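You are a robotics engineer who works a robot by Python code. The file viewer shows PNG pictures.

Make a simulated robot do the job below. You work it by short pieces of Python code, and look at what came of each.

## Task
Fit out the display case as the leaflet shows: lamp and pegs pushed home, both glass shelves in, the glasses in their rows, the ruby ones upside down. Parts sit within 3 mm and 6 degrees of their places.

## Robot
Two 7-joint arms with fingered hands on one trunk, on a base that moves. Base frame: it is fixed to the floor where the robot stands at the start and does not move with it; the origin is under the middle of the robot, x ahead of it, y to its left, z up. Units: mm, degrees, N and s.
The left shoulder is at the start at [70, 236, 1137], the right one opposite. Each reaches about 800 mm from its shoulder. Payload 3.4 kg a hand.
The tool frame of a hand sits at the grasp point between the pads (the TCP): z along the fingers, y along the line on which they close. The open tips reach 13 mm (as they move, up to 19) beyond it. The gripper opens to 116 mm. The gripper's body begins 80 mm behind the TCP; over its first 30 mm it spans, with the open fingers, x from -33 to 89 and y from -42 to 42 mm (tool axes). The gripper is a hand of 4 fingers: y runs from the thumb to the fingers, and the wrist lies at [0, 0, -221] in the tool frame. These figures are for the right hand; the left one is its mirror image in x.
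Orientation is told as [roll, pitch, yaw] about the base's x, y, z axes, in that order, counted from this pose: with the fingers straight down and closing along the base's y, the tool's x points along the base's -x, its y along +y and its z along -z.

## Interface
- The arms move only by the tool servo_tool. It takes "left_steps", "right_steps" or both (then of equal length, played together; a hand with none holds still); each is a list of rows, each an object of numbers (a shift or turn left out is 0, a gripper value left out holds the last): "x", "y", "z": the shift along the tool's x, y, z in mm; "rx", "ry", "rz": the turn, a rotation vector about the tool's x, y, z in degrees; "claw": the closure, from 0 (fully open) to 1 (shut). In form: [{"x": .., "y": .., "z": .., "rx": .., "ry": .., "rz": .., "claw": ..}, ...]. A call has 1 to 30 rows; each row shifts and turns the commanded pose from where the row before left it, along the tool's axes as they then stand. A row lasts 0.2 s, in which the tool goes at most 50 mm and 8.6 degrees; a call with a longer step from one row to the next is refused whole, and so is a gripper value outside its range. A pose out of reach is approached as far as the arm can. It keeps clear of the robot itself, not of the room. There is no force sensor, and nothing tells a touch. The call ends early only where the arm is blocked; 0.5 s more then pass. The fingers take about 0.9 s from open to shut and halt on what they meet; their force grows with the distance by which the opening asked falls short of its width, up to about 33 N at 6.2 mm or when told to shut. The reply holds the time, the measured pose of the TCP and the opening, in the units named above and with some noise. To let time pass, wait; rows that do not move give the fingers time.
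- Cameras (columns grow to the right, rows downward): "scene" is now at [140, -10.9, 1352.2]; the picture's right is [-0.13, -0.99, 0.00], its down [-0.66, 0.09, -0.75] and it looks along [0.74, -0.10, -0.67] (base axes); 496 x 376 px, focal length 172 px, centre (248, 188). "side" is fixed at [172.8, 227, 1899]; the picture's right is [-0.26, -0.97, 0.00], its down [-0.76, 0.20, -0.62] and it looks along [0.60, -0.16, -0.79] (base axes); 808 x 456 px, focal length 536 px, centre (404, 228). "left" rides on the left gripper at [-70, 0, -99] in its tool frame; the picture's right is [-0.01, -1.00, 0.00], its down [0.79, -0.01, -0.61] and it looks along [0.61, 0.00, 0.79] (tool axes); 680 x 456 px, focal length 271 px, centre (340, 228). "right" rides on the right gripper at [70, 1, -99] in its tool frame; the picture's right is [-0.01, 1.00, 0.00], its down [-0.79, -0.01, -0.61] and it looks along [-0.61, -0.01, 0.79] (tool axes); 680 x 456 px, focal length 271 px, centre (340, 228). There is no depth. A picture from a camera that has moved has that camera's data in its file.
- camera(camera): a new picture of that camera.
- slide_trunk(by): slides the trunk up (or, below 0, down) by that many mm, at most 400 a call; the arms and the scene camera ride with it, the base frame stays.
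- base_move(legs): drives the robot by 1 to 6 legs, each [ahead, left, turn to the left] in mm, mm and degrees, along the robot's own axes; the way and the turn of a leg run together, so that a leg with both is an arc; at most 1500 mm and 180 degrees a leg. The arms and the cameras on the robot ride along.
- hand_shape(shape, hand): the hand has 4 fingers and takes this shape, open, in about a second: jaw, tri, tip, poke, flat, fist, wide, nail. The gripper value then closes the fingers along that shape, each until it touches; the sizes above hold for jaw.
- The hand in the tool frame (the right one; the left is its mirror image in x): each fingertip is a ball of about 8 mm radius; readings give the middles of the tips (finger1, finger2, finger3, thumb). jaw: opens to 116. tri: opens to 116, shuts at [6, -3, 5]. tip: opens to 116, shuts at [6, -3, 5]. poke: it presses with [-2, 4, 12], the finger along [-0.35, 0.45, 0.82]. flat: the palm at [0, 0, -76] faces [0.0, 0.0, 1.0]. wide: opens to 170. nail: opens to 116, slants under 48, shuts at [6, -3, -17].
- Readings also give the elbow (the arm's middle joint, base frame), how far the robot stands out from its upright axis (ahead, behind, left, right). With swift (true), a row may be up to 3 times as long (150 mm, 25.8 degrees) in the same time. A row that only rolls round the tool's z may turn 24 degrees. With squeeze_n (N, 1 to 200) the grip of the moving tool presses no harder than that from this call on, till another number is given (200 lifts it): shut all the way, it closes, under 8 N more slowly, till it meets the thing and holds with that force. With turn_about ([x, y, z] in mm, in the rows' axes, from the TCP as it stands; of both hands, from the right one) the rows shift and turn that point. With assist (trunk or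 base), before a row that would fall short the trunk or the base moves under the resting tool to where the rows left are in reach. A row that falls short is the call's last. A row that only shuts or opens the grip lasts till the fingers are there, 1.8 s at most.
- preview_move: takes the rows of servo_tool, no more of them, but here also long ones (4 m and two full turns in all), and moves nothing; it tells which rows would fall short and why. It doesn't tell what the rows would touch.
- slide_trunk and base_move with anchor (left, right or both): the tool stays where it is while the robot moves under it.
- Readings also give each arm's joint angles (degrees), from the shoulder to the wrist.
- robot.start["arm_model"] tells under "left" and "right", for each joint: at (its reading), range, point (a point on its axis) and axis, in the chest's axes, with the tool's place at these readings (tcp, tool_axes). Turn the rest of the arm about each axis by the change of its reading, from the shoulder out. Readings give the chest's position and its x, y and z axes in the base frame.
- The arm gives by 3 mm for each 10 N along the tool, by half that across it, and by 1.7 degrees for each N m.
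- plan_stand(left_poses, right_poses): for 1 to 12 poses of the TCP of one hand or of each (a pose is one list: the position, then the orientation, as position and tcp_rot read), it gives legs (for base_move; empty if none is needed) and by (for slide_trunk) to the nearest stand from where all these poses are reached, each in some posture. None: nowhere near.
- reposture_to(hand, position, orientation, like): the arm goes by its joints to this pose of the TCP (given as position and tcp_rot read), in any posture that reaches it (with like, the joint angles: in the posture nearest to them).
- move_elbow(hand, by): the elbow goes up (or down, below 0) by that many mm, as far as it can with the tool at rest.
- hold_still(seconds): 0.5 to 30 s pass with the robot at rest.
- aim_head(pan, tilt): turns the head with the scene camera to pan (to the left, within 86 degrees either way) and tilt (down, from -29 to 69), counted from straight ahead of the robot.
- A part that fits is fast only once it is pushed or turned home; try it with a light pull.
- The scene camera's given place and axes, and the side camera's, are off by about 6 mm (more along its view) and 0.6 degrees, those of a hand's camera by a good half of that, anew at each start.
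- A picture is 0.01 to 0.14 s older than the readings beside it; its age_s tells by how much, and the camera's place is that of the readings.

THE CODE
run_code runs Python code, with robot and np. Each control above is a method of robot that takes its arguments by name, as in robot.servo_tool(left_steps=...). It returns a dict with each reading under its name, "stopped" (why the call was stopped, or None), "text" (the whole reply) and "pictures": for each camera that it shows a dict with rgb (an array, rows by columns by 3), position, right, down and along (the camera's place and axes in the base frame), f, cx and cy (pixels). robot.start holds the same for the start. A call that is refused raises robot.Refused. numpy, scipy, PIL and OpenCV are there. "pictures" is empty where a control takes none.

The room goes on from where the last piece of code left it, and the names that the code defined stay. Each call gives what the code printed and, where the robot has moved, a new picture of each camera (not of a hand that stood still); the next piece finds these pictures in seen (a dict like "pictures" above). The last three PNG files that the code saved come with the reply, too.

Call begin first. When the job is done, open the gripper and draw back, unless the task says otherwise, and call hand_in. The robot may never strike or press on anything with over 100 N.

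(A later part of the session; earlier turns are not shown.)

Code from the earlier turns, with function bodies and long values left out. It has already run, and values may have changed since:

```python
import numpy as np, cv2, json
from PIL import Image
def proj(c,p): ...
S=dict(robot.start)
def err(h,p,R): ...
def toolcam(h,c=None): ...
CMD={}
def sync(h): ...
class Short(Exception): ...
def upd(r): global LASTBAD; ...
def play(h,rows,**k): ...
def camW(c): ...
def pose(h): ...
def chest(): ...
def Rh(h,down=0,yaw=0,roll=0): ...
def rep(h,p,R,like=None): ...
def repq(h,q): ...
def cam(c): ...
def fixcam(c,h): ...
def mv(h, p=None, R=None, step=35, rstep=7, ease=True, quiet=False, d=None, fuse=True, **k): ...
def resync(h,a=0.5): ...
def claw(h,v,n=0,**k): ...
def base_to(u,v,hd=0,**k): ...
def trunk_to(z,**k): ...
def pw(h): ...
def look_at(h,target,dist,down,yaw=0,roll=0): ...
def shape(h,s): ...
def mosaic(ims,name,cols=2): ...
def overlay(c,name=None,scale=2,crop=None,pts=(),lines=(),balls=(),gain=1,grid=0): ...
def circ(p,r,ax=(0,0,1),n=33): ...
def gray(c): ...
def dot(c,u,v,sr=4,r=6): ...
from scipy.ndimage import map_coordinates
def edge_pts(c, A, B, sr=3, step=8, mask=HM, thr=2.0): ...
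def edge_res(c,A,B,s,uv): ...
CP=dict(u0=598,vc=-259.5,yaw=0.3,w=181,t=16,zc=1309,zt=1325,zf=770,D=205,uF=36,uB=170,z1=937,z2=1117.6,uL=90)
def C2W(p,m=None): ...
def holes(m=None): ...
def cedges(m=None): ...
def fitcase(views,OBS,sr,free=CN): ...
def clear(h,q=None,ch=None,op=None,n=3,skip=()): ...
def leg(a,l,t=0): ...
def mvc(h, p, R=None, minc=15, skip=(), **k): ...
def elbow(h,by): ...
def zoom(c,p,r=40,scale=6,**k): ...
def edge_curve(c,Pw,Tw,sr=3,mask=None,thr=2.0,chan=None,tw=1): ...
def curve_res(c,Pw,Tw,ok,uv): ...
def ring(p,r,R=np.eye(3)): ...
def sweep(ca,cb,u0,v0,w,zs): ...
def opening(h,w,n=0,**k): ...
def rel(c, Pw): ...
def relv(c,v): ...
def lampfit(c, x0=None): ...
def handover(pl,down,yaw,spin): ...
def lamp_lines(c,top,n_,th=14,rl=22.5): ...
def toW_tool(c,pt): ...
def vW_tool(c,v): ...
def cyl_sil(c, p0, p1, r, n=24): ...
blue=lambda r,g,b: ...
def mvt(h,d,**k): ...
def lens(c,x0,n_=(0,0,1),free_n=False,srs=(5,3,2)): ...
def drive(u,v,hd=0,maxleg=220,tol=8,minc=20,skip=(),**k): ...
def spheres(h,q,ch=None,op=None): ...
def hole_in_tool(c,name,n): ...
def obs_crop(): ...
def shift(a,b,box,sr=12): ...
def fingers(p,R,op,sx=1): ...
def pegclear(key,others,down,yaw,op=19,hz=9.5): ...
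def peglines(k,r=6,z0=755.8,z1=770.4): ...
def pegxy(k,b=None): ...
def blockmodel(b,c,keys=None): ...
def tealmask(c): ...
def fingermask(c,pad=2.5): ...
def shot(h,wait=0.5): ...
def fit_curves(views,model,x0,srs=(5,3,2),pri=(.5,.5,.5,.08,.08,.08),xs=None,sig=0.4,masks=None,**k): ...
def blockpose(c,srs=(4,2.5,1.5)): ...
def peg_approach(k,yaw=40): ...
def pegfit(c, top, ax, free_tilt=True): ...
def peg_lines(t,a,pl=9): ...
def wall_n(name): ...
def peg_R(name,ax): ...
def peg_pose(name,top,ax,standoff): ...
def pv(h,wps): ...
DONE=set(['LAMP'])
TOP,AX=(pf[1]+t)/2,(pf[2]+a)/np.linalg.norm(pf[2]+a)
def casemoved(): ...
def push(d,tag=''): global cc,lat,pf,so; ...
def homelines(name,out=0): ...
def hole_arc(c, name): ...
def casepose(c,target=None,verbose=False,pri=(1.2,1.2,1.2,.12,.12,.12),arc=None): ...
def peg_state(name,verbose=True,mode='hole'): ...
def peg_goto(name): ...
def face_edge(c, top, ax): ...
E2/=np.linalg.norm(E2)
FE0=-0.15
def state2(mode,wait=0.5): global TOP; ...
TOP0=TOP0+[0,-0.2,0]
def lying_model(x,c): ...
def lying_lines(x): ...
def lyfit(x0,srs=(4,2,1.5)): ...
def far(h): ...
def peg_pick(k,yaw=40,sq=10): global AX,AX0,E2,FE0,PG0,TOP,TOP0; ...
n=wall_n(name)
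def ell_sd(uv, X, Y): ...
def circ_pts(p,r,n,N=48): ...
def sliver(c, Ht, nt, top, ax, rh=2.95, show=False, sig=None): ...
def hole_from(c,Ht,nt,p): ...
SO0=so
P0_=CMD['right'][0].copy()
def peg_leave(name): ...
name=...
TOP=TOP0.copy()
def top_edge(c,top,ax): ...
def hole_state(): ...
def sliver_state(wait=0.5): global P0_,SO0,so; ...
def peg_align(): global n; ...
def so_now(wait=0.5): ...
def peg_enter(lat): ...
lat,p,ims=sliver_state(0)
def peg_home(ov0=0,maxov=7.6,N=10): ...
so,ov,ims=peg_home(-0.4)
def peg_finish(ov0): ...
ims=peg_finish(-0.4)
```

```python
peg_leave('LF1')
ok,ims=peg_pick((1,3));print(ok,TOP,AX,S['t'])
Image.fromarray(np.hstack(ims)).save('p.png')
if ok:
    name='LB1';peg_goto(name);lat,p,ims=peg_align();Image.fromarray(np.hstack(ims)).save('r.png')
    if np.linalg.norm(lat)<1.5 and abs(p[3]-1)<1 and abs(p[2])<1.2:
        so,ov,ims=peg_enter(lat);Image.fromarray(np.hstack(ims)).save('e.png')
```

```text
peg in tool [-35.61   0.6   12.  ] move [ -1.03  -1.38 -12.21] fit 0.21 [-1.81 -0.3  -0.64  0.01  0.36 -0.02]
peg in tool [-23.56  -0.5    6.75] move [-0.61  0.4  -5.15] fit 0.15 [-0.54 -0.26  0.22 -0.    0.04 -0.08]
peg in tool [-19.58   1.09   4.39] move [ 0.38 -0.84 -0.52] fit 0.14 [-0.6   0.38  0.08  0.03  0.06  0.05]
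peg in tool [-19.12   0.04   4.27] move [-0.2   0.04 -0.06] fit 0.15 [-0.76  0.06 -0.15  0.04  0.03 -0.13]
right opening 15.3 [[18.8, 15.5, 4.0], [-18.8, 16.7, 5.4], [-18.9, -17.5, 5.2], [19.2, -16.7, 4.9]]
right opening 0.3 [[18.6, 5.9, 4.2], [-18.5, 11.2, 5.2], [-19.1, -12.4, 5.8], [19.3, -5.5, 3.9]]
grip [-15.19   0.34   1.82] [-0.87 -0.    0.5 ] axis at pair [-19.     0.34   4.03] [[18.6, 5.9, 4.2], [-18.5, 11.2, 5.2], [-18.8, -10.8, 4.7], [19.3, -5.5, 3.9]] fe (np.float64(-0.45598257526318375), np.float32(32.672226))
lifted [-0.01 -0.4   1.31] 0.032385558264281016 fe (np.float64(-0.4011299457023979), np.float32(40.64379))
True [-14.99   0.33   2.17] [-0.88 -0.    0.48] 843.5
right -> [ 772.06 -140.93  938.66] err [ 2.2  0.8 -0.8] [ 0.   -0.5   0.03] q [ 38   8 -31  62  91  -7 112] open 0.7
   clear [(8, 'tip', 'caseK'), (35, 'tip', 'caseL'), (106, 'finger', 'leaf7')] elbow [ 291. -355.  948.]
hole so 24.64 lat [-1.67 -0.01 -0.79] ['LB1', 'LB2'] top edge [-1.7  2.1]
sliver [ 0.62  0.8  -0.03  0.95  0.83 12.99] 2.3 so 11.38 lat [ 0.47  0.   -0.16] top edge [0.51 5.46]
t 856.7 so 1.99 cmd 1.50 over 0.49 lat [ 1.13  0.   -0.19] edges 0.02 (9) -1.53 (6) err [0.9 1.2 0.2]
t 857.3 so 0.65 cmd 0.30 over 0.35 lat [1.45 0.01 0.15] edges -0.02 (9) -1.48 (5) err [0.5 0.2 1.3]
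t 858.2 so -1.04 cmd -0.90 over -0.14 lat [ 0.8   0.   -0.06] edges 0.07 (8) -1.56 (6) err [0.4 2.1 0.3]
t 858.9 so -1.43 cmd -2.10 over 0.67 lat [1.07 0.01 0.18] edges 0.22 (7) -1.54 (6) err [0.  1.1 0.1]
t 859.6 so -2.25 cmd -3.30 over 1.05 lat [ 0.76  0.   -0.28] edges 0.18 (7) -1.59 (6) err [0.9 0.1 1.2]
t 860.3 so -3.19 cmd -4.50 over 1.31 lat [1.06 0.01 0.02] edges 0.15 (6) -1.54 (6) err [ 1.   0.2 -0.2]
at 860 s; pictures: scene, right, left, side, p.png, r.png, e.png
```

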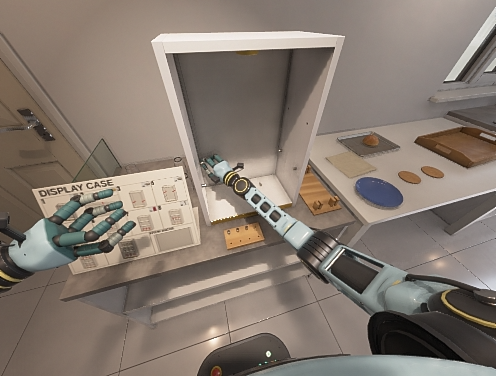

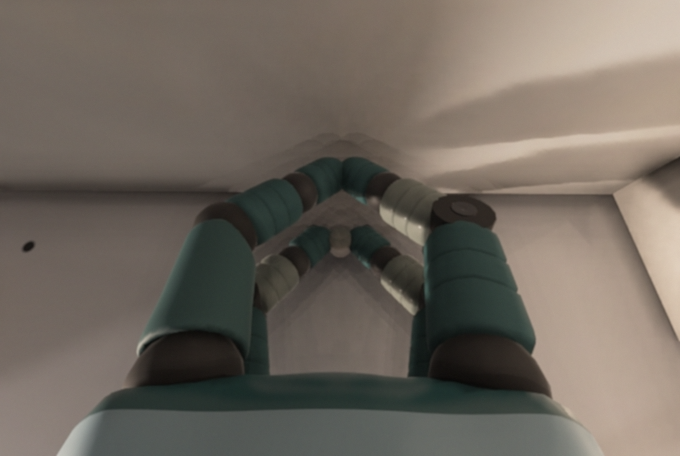

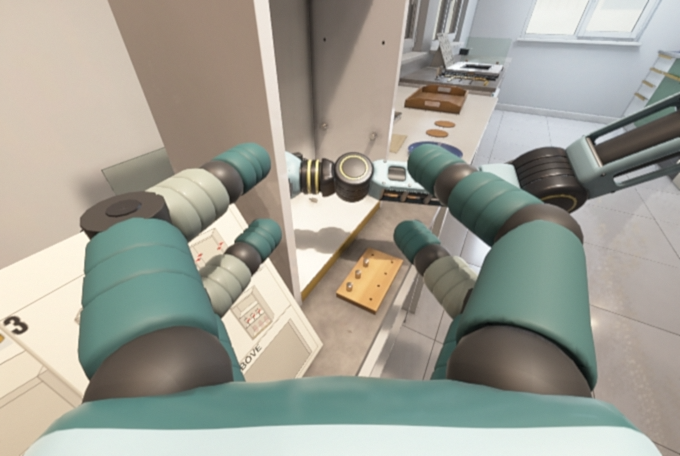

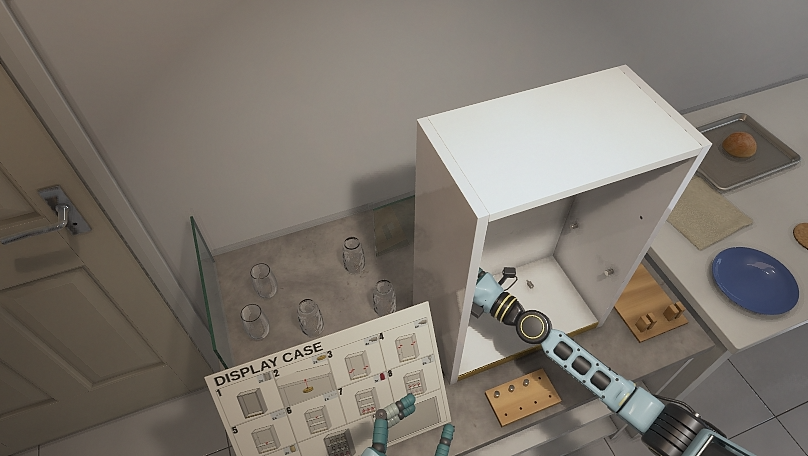

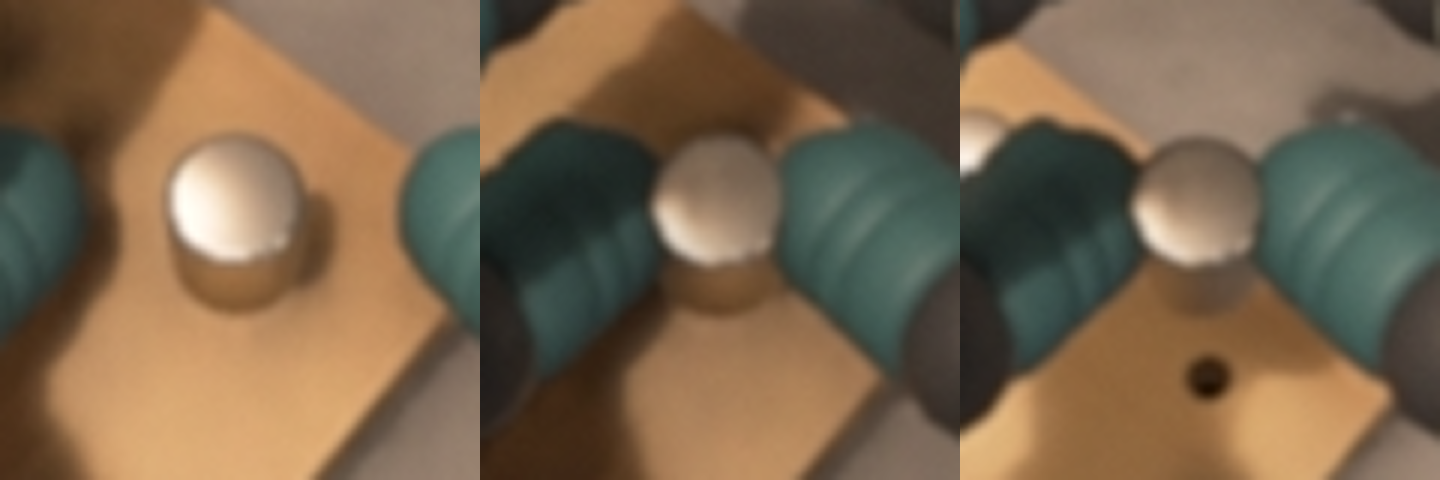

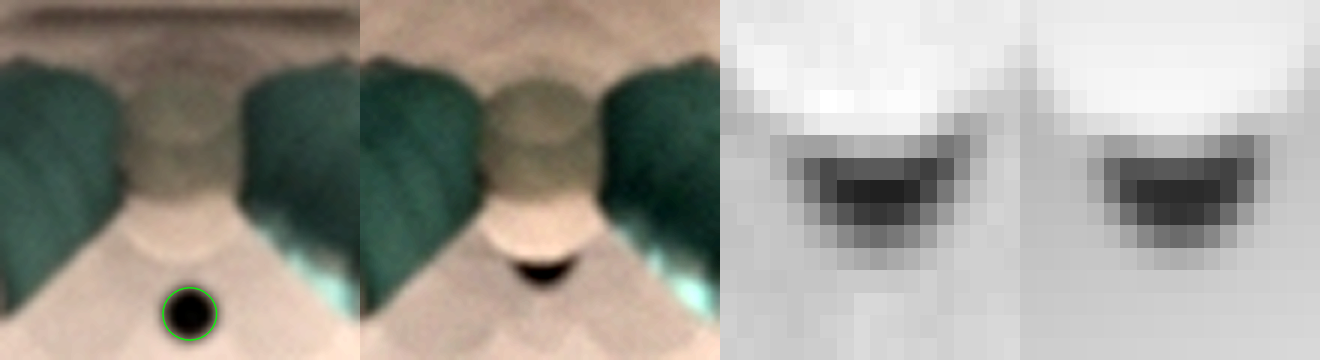

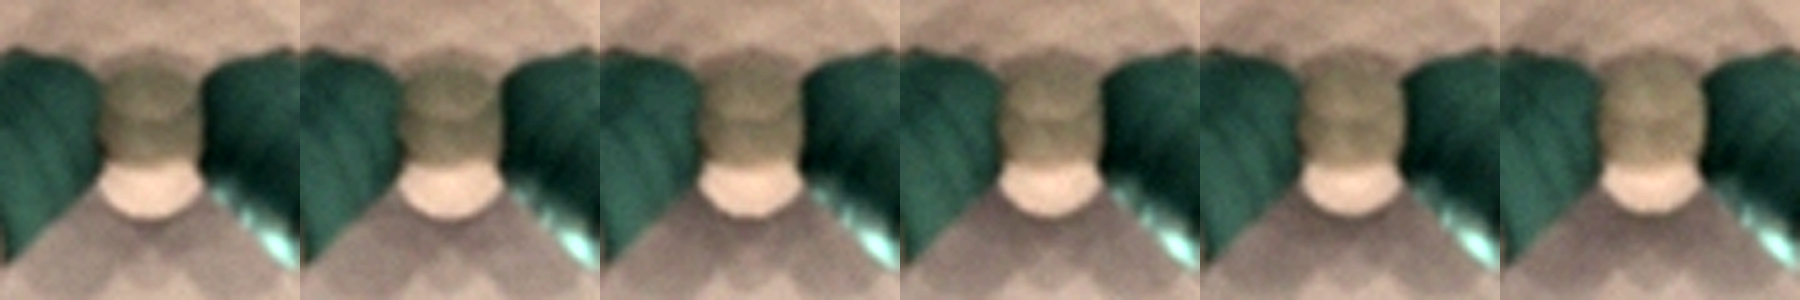

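```python
mv('right',d=[0.5,0,0],quiet=True)
so,ov,ims=peg_home(0.3);Image.fromarray(np.hstack(ims)).save('e.png')
if so<-8.5:
    ims=peg_finish(0.3);Image.fromarray(np.hstack(ims)).save('r.png')
```

```text
right opening 1.1 [[18.6, 5.9, 4.2], [-18.5, 11.2, 5.2], [-18.7, -10.2, 4.0], [20.0, -3.4, 3.0]]
t 862.2 so -4.03 cmd -6.00 over 1.97 lat [ 0.92  0.01 -0.07] edges 0.32 (7) -1.53 (6) err [0.1 0.1 1.1]
t 863.0 so -4.92 cmd -7.50 over 2.58 lat [ 0.64  0.   -0.56] edges -0.06 (6) -1.53 (6) err [ 0.6 -0.6  0.7]
t 863.6 so -5.71 cmd -9.00 over 3.29 lat [ 0.52  0.   -0.13] edges -0.24 (7) -1.54 (6) err [ 0.6 -1.7 -0. ]
t 864.3 so -6.58 cmd -10.50 over 3.92 lat [ 0.79  0.01 -0.06] edges 0.00 (6) -1.58 (7) err [ 0.7 -2.2 -0.9]
t 864.8 so -6.98 cmd -12.00 over 5.02 lat [0.3  0.   0.02] edges -0.19 (8) -1.71 (6) err [ 1.1 -3.3 -1. ]
t 865.6 so -11.36 cmd -13.50 over 2.14 lat [-1.06 -0.01  0.39] edges -0.33 (8) -1.73 (6) err [ 2.5 -1.4  1. ]
t 866.3 so -11.50 cmd -15.00 over 3.50 lat [-1.05 -0.01  0.39] edges -0.43 (8) -1.62 (6) err [ 2.5 -2.7  1. ]
t 867.0 so -11.80 cmd -16.50 over 4.70 lat [-1.24 -0.01  0.19] edges -0.67 (7) -1.64 (6) err [ 2.8 -4.   1.2]
t 867.6 so -11.97 cmd -18.00 over 6.02 lat [0.01 0.   0.02] edges -0.76 (7) -1.64 (6) err [ 2.2 -4.6  0.6]
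t 867.6 so -11.97 cmd -18.00 over 6.02 lat [0.01 0.   0.02] edges -0.72 (6) -1.63 (5) err [ 2.2 -4.6  0.6]
t 869.0 so -11.57 cmd -12.27 over 0.70 lat [0.86 0.   0.3 ] edges -0.64 (7) -1.59 (6) err [ 1.2  0.3 -0. ]
t 870.2 so -11.29 cmd -9.67 over -1.62 lat [1.02 0.   0.3 ] edges -0.70 (7) -1.70 (7) err [ 1.   2.7 -0. ]
pull moved it 0.2801946459401048
right opening 27.3 [[18.9, 19.9, 5.2], [-18.7, 25.1, 4.4], [-19.0, -24.0, 5.1], [19.1, -21.1, 5.3]]
[[0.0, 0.0], [0.0, 0.0], [0.0, 0.0], [0.0, 0.0]]
at 876 s; pictures: scene, right, left, side, e.png, r.png
```

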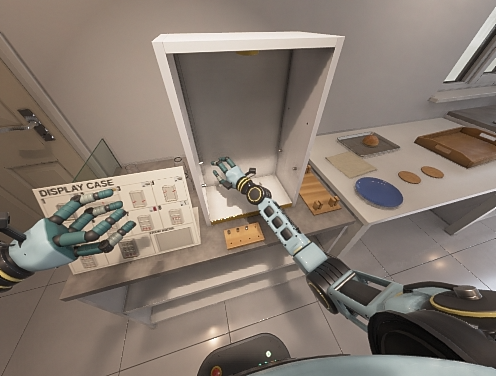

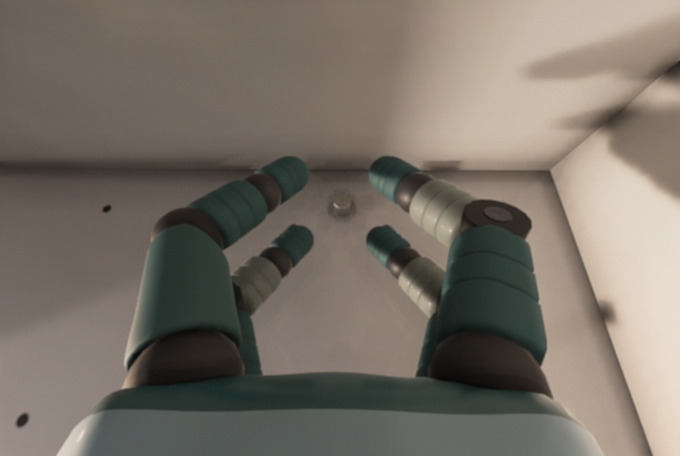

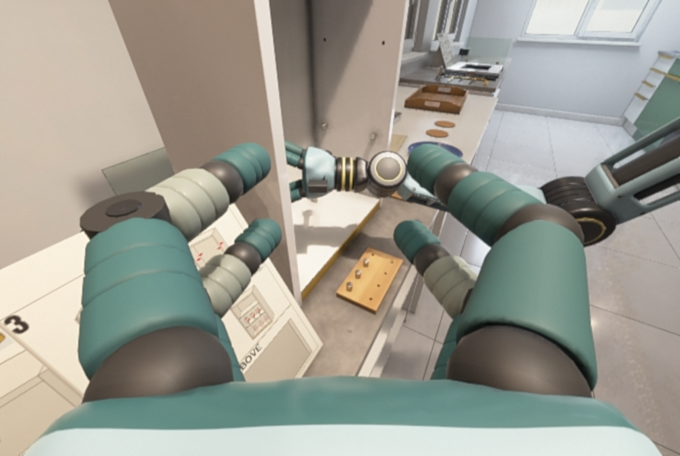

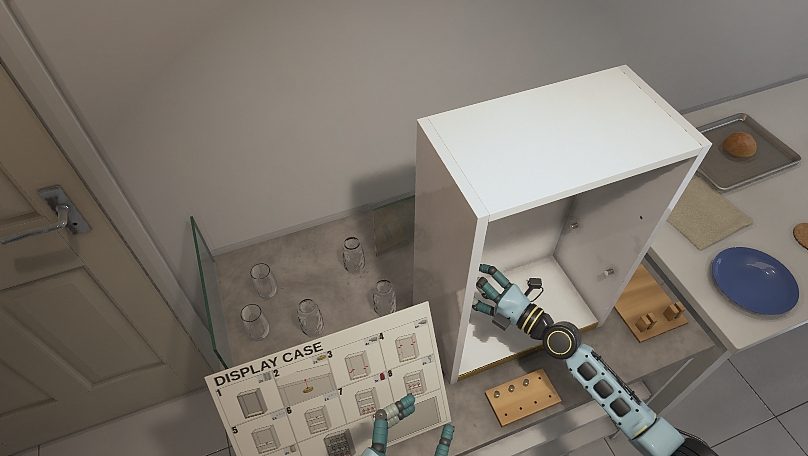

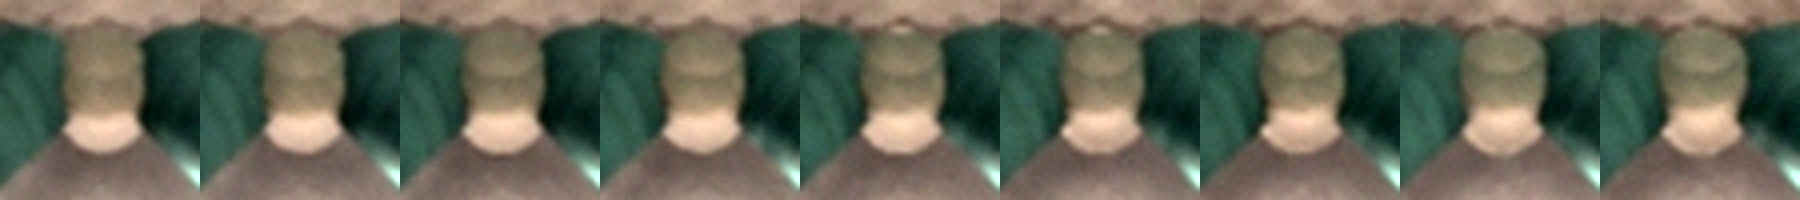

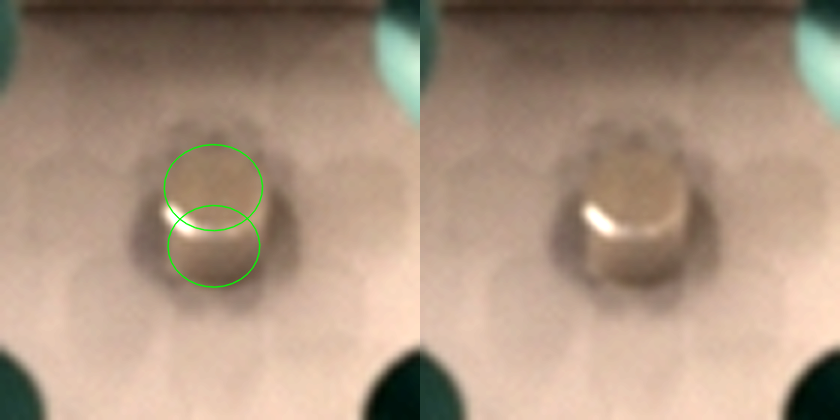

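```python
def peg_cycle(k,nm):
    global name
    ok,ims=peg_pick(k);print(ok,TOP,AX,S['t'])
    Image.fromarray(np.hstack(ims)).save('p.png')
    if not ok:return
    name=nm;peg_goto(name);lat,p,ims=peg_align();Image.fromarray(np.hstack(ims)).save('r.png')
    if np.linalg.norm(lat)<1.6 and abs(p[3]-1)<1 and abs(p[2])<1.2:
        so,ov,ims=peg_enter(lat);Image.fromarray(np.hstack(ims)).save('e.png')
peg_leave('LB1')
peg_cycle((1,2),'RB2')
```

```text
peg in tool [-36.48   2.11  11.07] move [ -1.02  -3.34 -12.5 ] fit 0.21 [-0.87 -0.36 -1.25  0.03  0.01  0.01]
peg in tool [-24.36   1.02   7.75] move [ 0.73 -0.46 -6.34] fit 0.17 [-3.23 -0.7  -0.65  0.01  0.89  0.03]
peg in tool [-18.61   0.03   3.69] move [-0.4  -0.11  0.67] fit 0.17 [-0.59  0.08 -0.91  0.01  0.02  0.01]
peg in tool [-18.53   0.03   3.7 ] move [-0.36 -0.08  0.73] fit 0.17 [-0.58  0.06 -0.9   0.01  0.02  0.01]
right opening 15.8 [[19.9, 15.3, 5.6], [-18.1, 15.8, 4.8], [-19.2, -16.5, 4.6], [19.1, -15.9, 6.4]]
right opening 1.4 [[18.6, 6.6, 3.8], [-19.6, 11.1, 5.6], [-19.5, -11.4, 3.8], [19.8, -5.0, 3.7]]
grip [-14.22  -0.02   1.04] [-0.87 -0.    0.5 ] axis at pair [-19.    -0.05   3.79] [[18.6, 6.6, 3.8], [-19.6, 11.1, 5.6], [-19.5, -11.4, 3.8], [19.8, -5.0, 3.7]] fe (np.float64(-0.38375211709994705), np.float32(34.408936))
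lifted [-0.16 -0.22  1.26] 0.04705032366172098 fe (np.float64(-0.3272349723781597), np.float32(35.374657))
True [-14.11  -0.19   1.23] [-0.88 -0.    0.48] 897.7
right -> [ 773.93 -378.31 1118.15] err [1.3 2.6 1. ] [0.26 0.01 0.16] q [ 53  20 -37  81 -32 -65  62] open 1.8
   clear [(10, 'tip', 'caseK'), (39, 'tip', 'caseR'), (129, 'wrist', 'caseT')] elbow [ 329. -410. 1012.]
hole so 28.79 lat [-0.76 -0.    0.22] ['RB2'] top edge [-0.19  7.49]
sliver [ 0.45  1.95 -0.38  0.5   0.73 11.18] 2.0 so 11.39 lat [ 0.32  0.   -0.13] top edge [0.9  5.09]
t 910.7 so 2.25 cmd 1.50 over 0.76 lat [ 1.41  0.   -0.12] edges -0.26 (5) 1.05 (4) err [-0.8  3.1  0.5]
t 911.3 so 1.22 cmd 0.30 over 0.92 lat [ 0.44  0.   -0.21] edges -0.33 (5) -1.50 (5) err [ 0.8  4.  -1. ]
t 912.1 so -1.23 cmd -0.90 over -0.33 lat [ 0.45 -0.   -0.64] edges -0.55 (5) -1.49 (5) err [-0.   2.  -0.4]
t 912.8 so -0.97 cmd -2.10 over 1.14 lat [ 0.6   0.   -0.81] edges -0.68 (6) -1.42 (5) err [0.5 3.3 0.2]
t 913.2 so -1.34 cmd -3.30 over 1.96 lat [ 0.86  0.   -0.97] edges -0.70 (5) -1.36 (4) err [0.2 4.2 0.4]
t 913.7 so -2.34 cmd -4.50 over 2.16 lat [ 0.19 -0.   -0.24] edges -0.76 (6) -1.47 (5) err [ 1.   4.5 -0.8]
at 914 s; pictures: scene, right, left, side, p.png, r.png, e.png
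```

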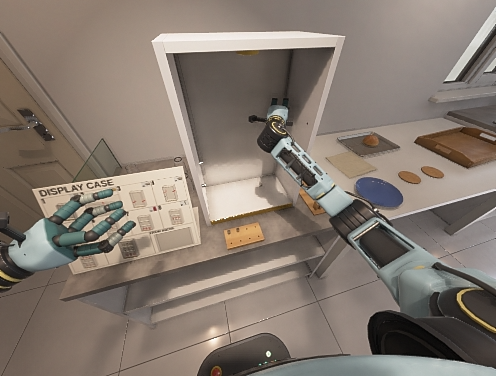

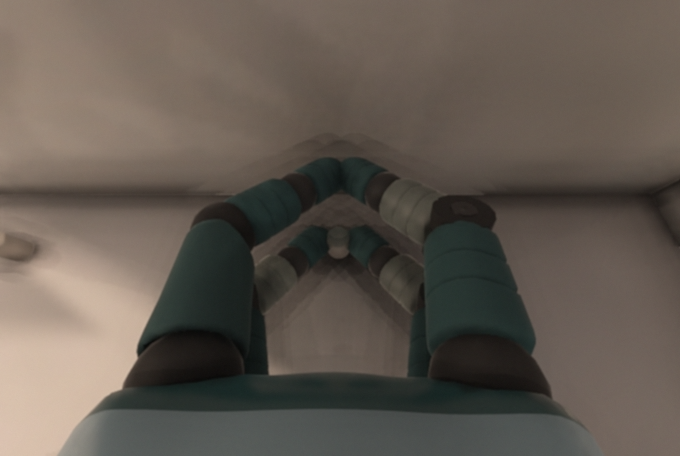

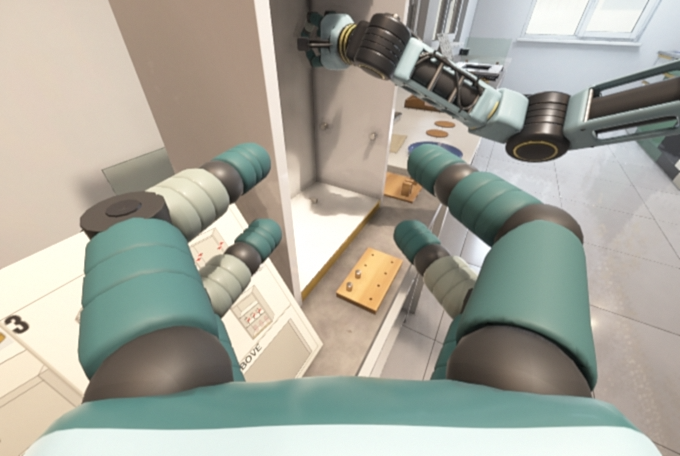

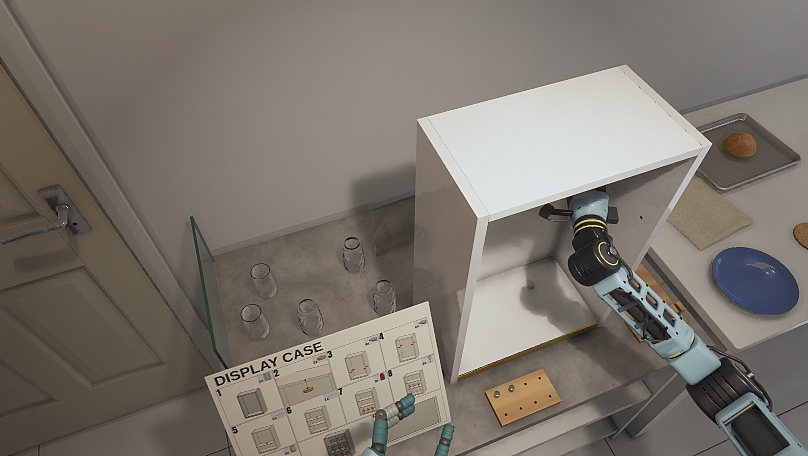

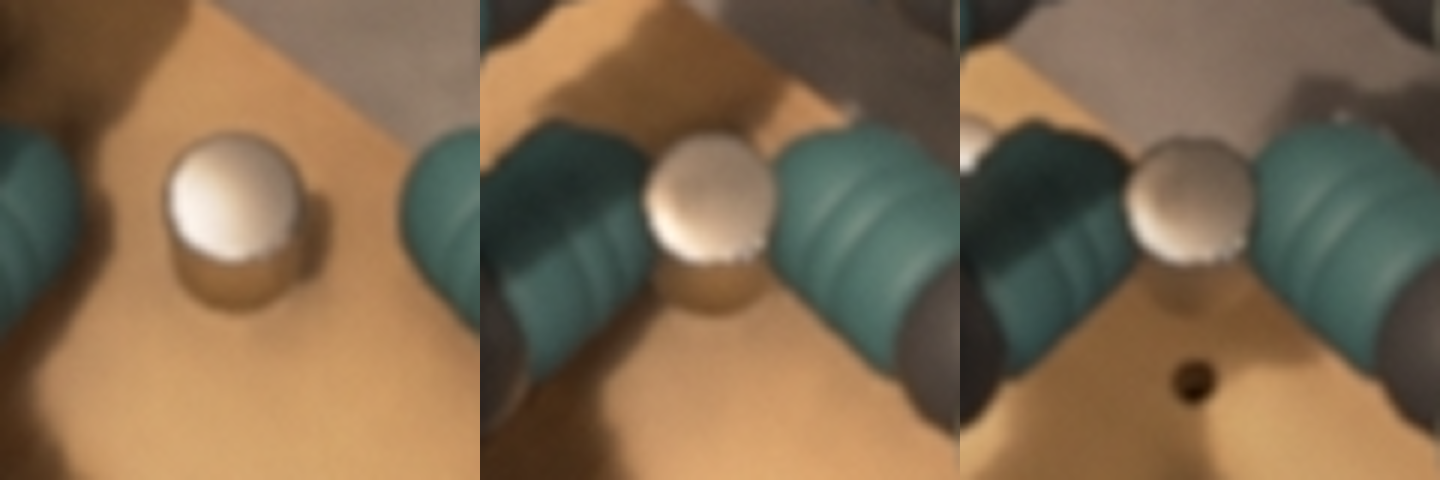

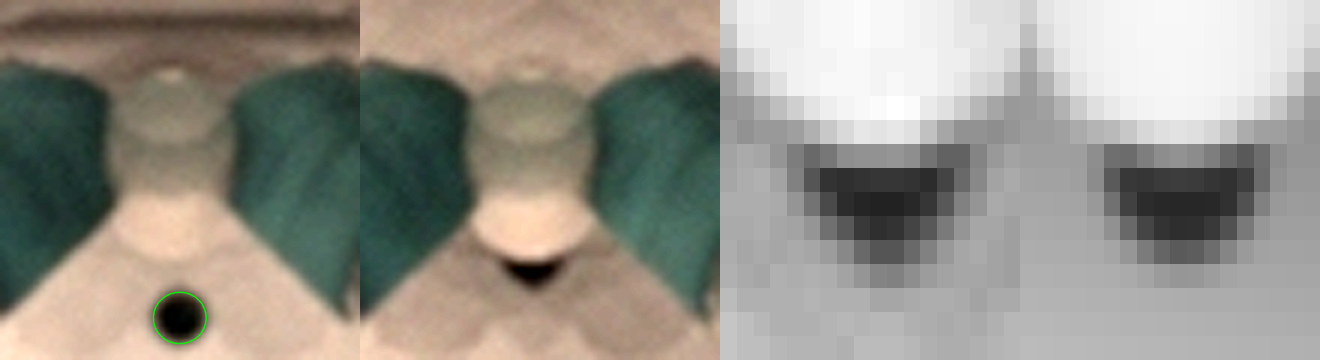

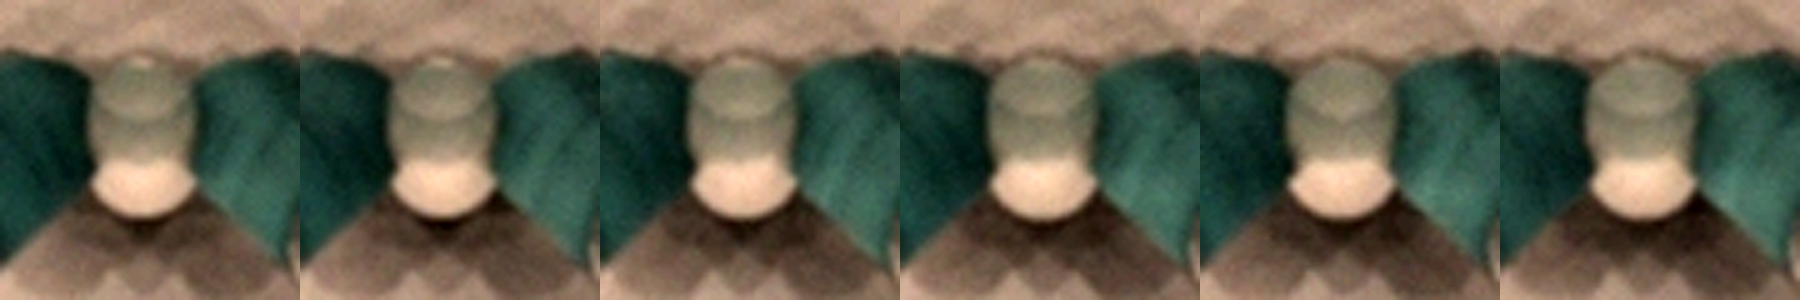

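```python
c=shot('right',0);cc=casepose(c);overlay(cc,'r.png',2,lines=[list(np.linspace(A,B,30)) for A,B in cedges()],gain=2)
for i,(A,B) in enumerate(cedges()):print(i,np.round(A),np.round(B))
```

```text
0 [597. -79. 770.] [ 597.  -79. 1310.]
1 [ 599. -441.  770.] [ 599. -441. 1310.]
2 [597. -61. 745.] [ 597.  -61. 1328.]
3 [ 599. -460.  745.] [ 599. -460. 1328.]
4 [ 597.  -79. 1310.] [ 599. -441. 1310.]
5 [ 597.  -61. 1328.] [ 599. -460. 1328.]
6 [803. -78. 770.] [ 805. -440.  770.]
7 [597. -79. 770.] [803. -78. 770.]
8 [ 599. -441.  770.] [ 805. -440.  770.]
at 914 s; pictures: r.png
```

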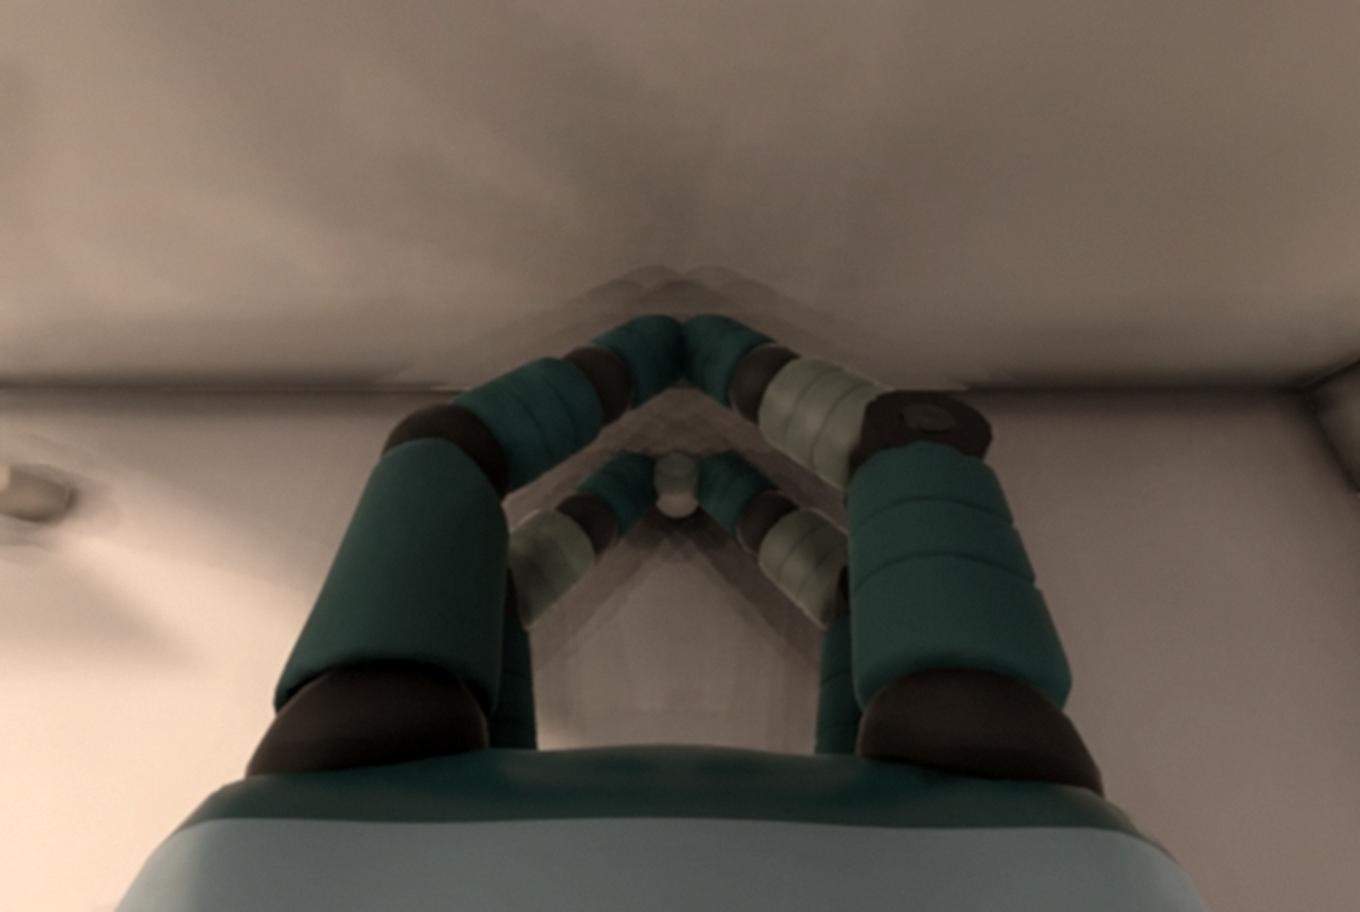

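```python
w=CP['w'];D=CP['D'];zc=CP['zc']
L=[list(np.linspace(C2W((D,-w,CP['zf'])),C2W((D,-w,zc)),40)),list(np.linspace(C2W((0,-w,zc)),C2W((D,-w,zc)),40)),list(np.linspace(C2W((D,w,zc)),C2W((D,-w,zc)),40))]+homelines('RB1')
a=overlay(c,None,8,(0,180,80,280),lines=L,gain=2);b=overlay(c,None,8,(600,160,680,260),lines=L,gain=2)
Image.fromarray(np.hstack([a,b])).save('r.png')
```

```text
at 914 s; pictures: r.png
```

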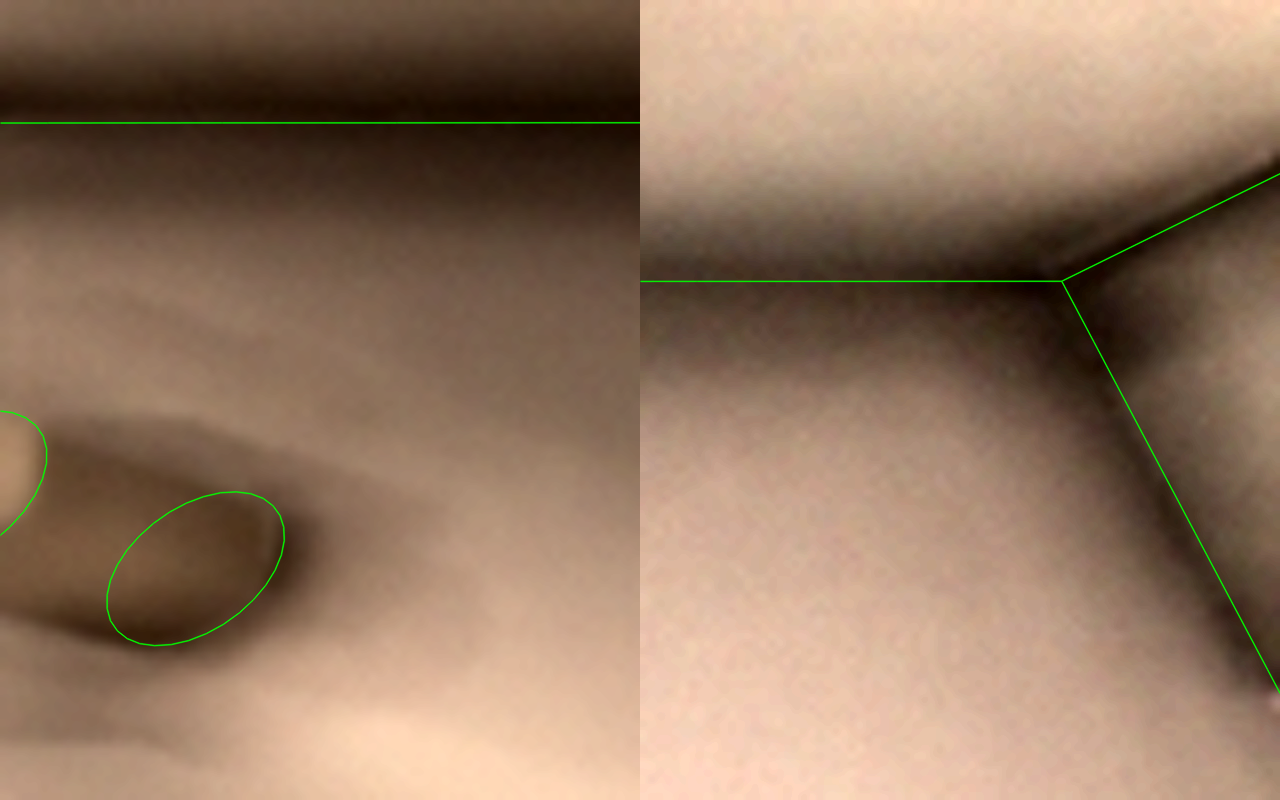

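```python
mv('right',d=[-0.4,0,0],quiet=True)
so,ov,ims=peg_home(0.7);Image.fromarray(np.hstack(ims)).save('e.png')
if so<-8.5:
    ims=peg_finish(0.7);Image.fromarray(np.hstack(ims)).save('r.png')
```

```text
right opening 2.3 [[19.1, 6.2, 3.6], [-18.4, 9.7, 3.3], [-19.2, -11.5, 4.4], [19.9, -3.9, 3.6]]
t 915.7 so -3.19 cmd -6.00 over 2.81 lat [ 0.82  0.   -0.63] edges -0.40 (6) -1.45 (6) err [0.6 5.5 0.8]
t 916.4 so -3.34 cmd -7.50 over 4.16 lat [ 0.57 -0.   -0.74] edges -0.36 (6) -0.10 (6) err [0.8 6.8 0.8]
t 917.4 so -3.73 cmd -9.00 over 5.27 lat [ 0.79 -0.01 -1.23] edges -0.54 (5) -1.51 (6) err [0.2 7.8 0.8]
t 918.2 so -4.91 cmd -10.50 over 5.59 lat [ 1.04 -0.   -1.05] edges -1.04 (4) -1.54 (6) err [-0.4  8.2 -0.4]
t 919.1 so -5.25 cmd -12.00 over 6.75 lat [ 1.45 -0.   -0.91] edges -0.51 (5) -1.48 (7) err [-0.7  9.3 -0.5]
t 919.9 so -6.55 cmd -13.50 over 6.95 lat [ 0.98 -0.01 -1.85] edges -0.65 (4) -1.49 (6) err [-0.5  9.1  1.7]
t 920.8 so -10.05 cmd -15.00 over 4.95 lat [ 1.35  0.   -1.23] edges 1.27 (4) 0.10 (6) err [0.6 6.9 0.8]
t 920.8 so -10.05 cmd -15.00 over 4.95 lat [ 1.35  0.   -1.23] edges -0.60 (4) 0.09 (5) err [0.6 6.9 0.8]
t 921.2 so -10.17 cmd -15.75 over 5.58 lat [ 1.21 -0.   -1.16] edges 1.37 (4) 0.07 (6) err [0.7 7.5 0.8]
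t 922.6 so -9.44 cmd -10.87 over 1.43 lat [ 0.71 -0.   -0.91] edges -0.46 (5) 0.19 (5) err [0.9 3.1 0.9]
t 923.8 so -8.45 cmd -7.94 over -0.51 lat [ 1.19  0.   -0.59] edges -0.52 (5) -1.46 (7) err [0.1 1.8 0.3]
pull moved it 0.9900743558207559
right opening 26.6 [[19.2, 19.9, 3.8], [-18.7, 22.6, 3.4], [-18.8, -21.5, 4.9], [19.0, -20.6, 4.1]]
[[0.0, 0.0], [0.0, 0.0], [0.0, 0.0], [0.0, 0.0]]
at 929 s; pictures: scene, right, left, side, e.png, r.png
```

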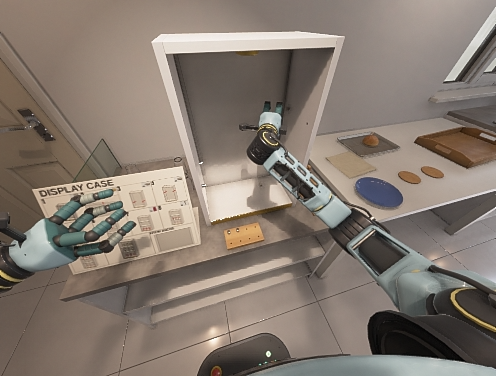

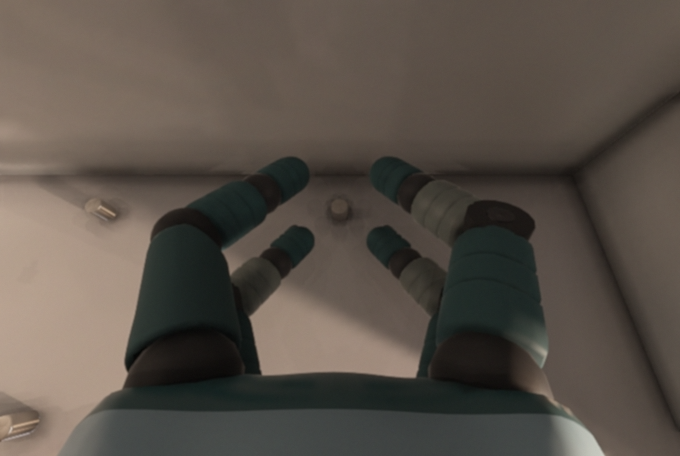

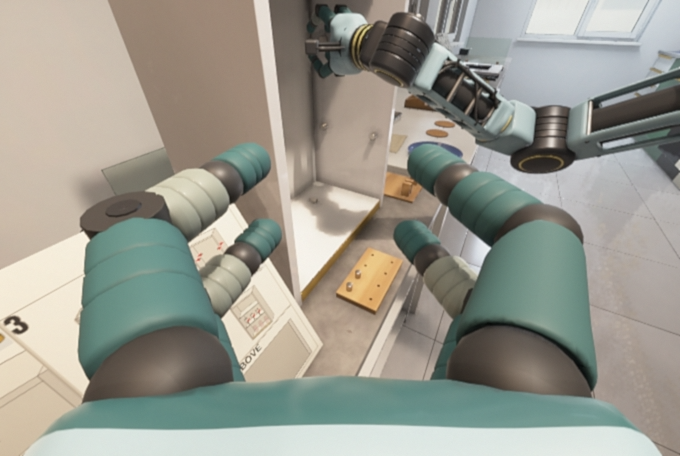

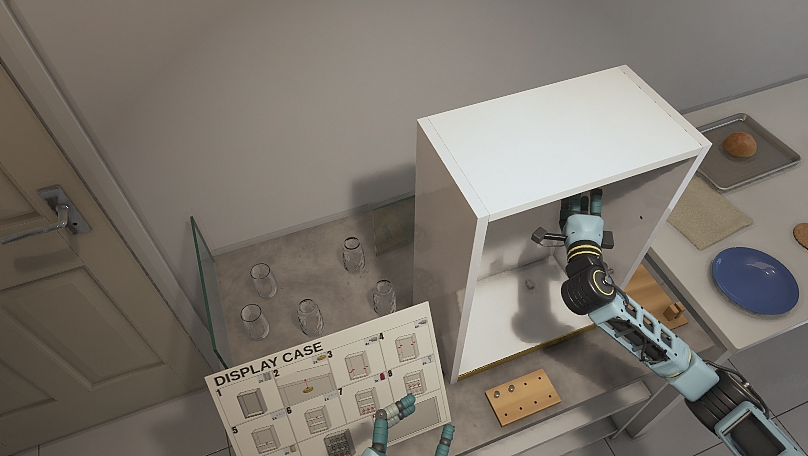

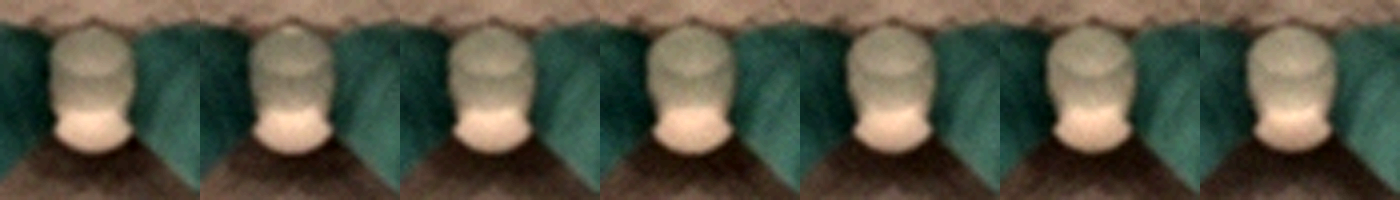

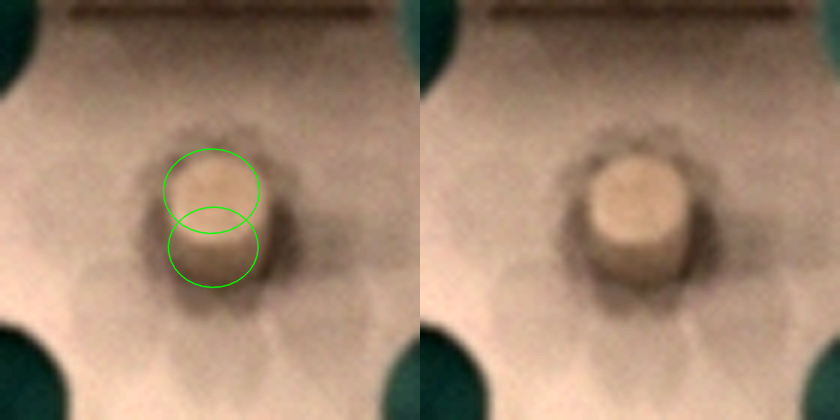

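```python
peg_leave('RB2')
peg_cycle((1,1),'LB2')
```

```text
right opening 21.8 [[18.9, 17.5, 4.1], [-19.1, 17.4, 4.7], [-19.2, -18.6, 3.5], [19.1, -19.0, 4.6]]
peg in tool [-36.63   3.75  10.7 ] move [ -0.26  -4.85 -12.44] fit 0.2 [-0.52 -0.92 -0.41  0.02  0.02  0.  ]
peg in tool [-24.22   0.53   7.47] move [ 0.28 -0.2  -6.08] fit 0.15 [ 0.12 -0.61 -1.03  0.02  0.02  0.  ]
peg in tool [-19.13  -1.08   4.34] move [-0.87  0.93 -0.11] fit 0.19 [-0.91 -0.05 -0.84  0.    0.01 -0.02]
peg in tool [-18.64   0.73   3.99] move [ 0.24 -0.49  0.49] fit 0.23 [-0.02  0.32 -1.85  0.01  0.02  0.01]
right opening 15.4 [[19.1, 15.2, 4.2], [-19.5, 17.5, 4.5], [-18.6, -15.8, 4.5], [19.2, -15.8, 4.4]]
right opening 1.5 [[18.8, 6.2, 5.0], [-19.3, 11.3, 4.8], [-19.3, -12.1, 4.8], [19.4, -5.8, 3.6]]
grip [-12.84   0.45   0.3 ] [-0.87 -0.    0.5 ] axis at pair [-19.     0.44   3.84] [[18.8, 6.2, 5.0], [-19.3, 11.3, 4.8], [-19.3, -12.1, 4.8], [19.4, -5.8, 3.6]] fe (np.float64(-0.5630597509995117), np.float32(39.25067))
lifted [-0.33 -0.42  1.45] 0.0403017456751669 fe (np.float64(-0.4941702388540787), np.float32(41.760834))
True [-12.63   0.12   0.67] [-0.88 -0.    0.48] 953.4
right -> [ 772.18 -138.16 1118.16] err [ 0.1  4.9 -0.6] [ 0.02 -0.27  0.09] q [ 44  -9  -7  80  30 -38 154] open 1.3
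   clear [(12, 'tip', 'caseK'), (28, 'tip', 'caseL'), (132, 'wrist', 'caseT')] elbow [ 313. -287.  971.]
hole so 18.66 lat [-0.24 -0.   -0.33] ['LB2'] top edge [0.67 3.87]
sliver [0.21 0.96 0.5  0.2  0.98 9.38] 1.8 so 12.78 lat [-1.01 -0.    0.23] top edge [0.67 3.86]
t 966.4 so 0.63 cmd 1.50 over -0.86 lat [ 1.69  0.01 -0.32] edges -0.44 (6) 0.56 (4) err [0.4 5.8 1.1]
t 967.3 so 0.08 cmd 0.30 over -0.22 lat [0.54 0.   0.76] edges -0.32 (6) 0.59 (4) err [ 1.6  5.4 -0.6]
t 968.3 so -1.13 cmd -0.90 over -0.23 lat [0.92 0.   1.41] edges 0.14 (5) -0.73 (4) err [ 0.9  6.4 -2. ]
at 968 s; pictures: scene, right, left, side, p.png, r.png, e.png
```

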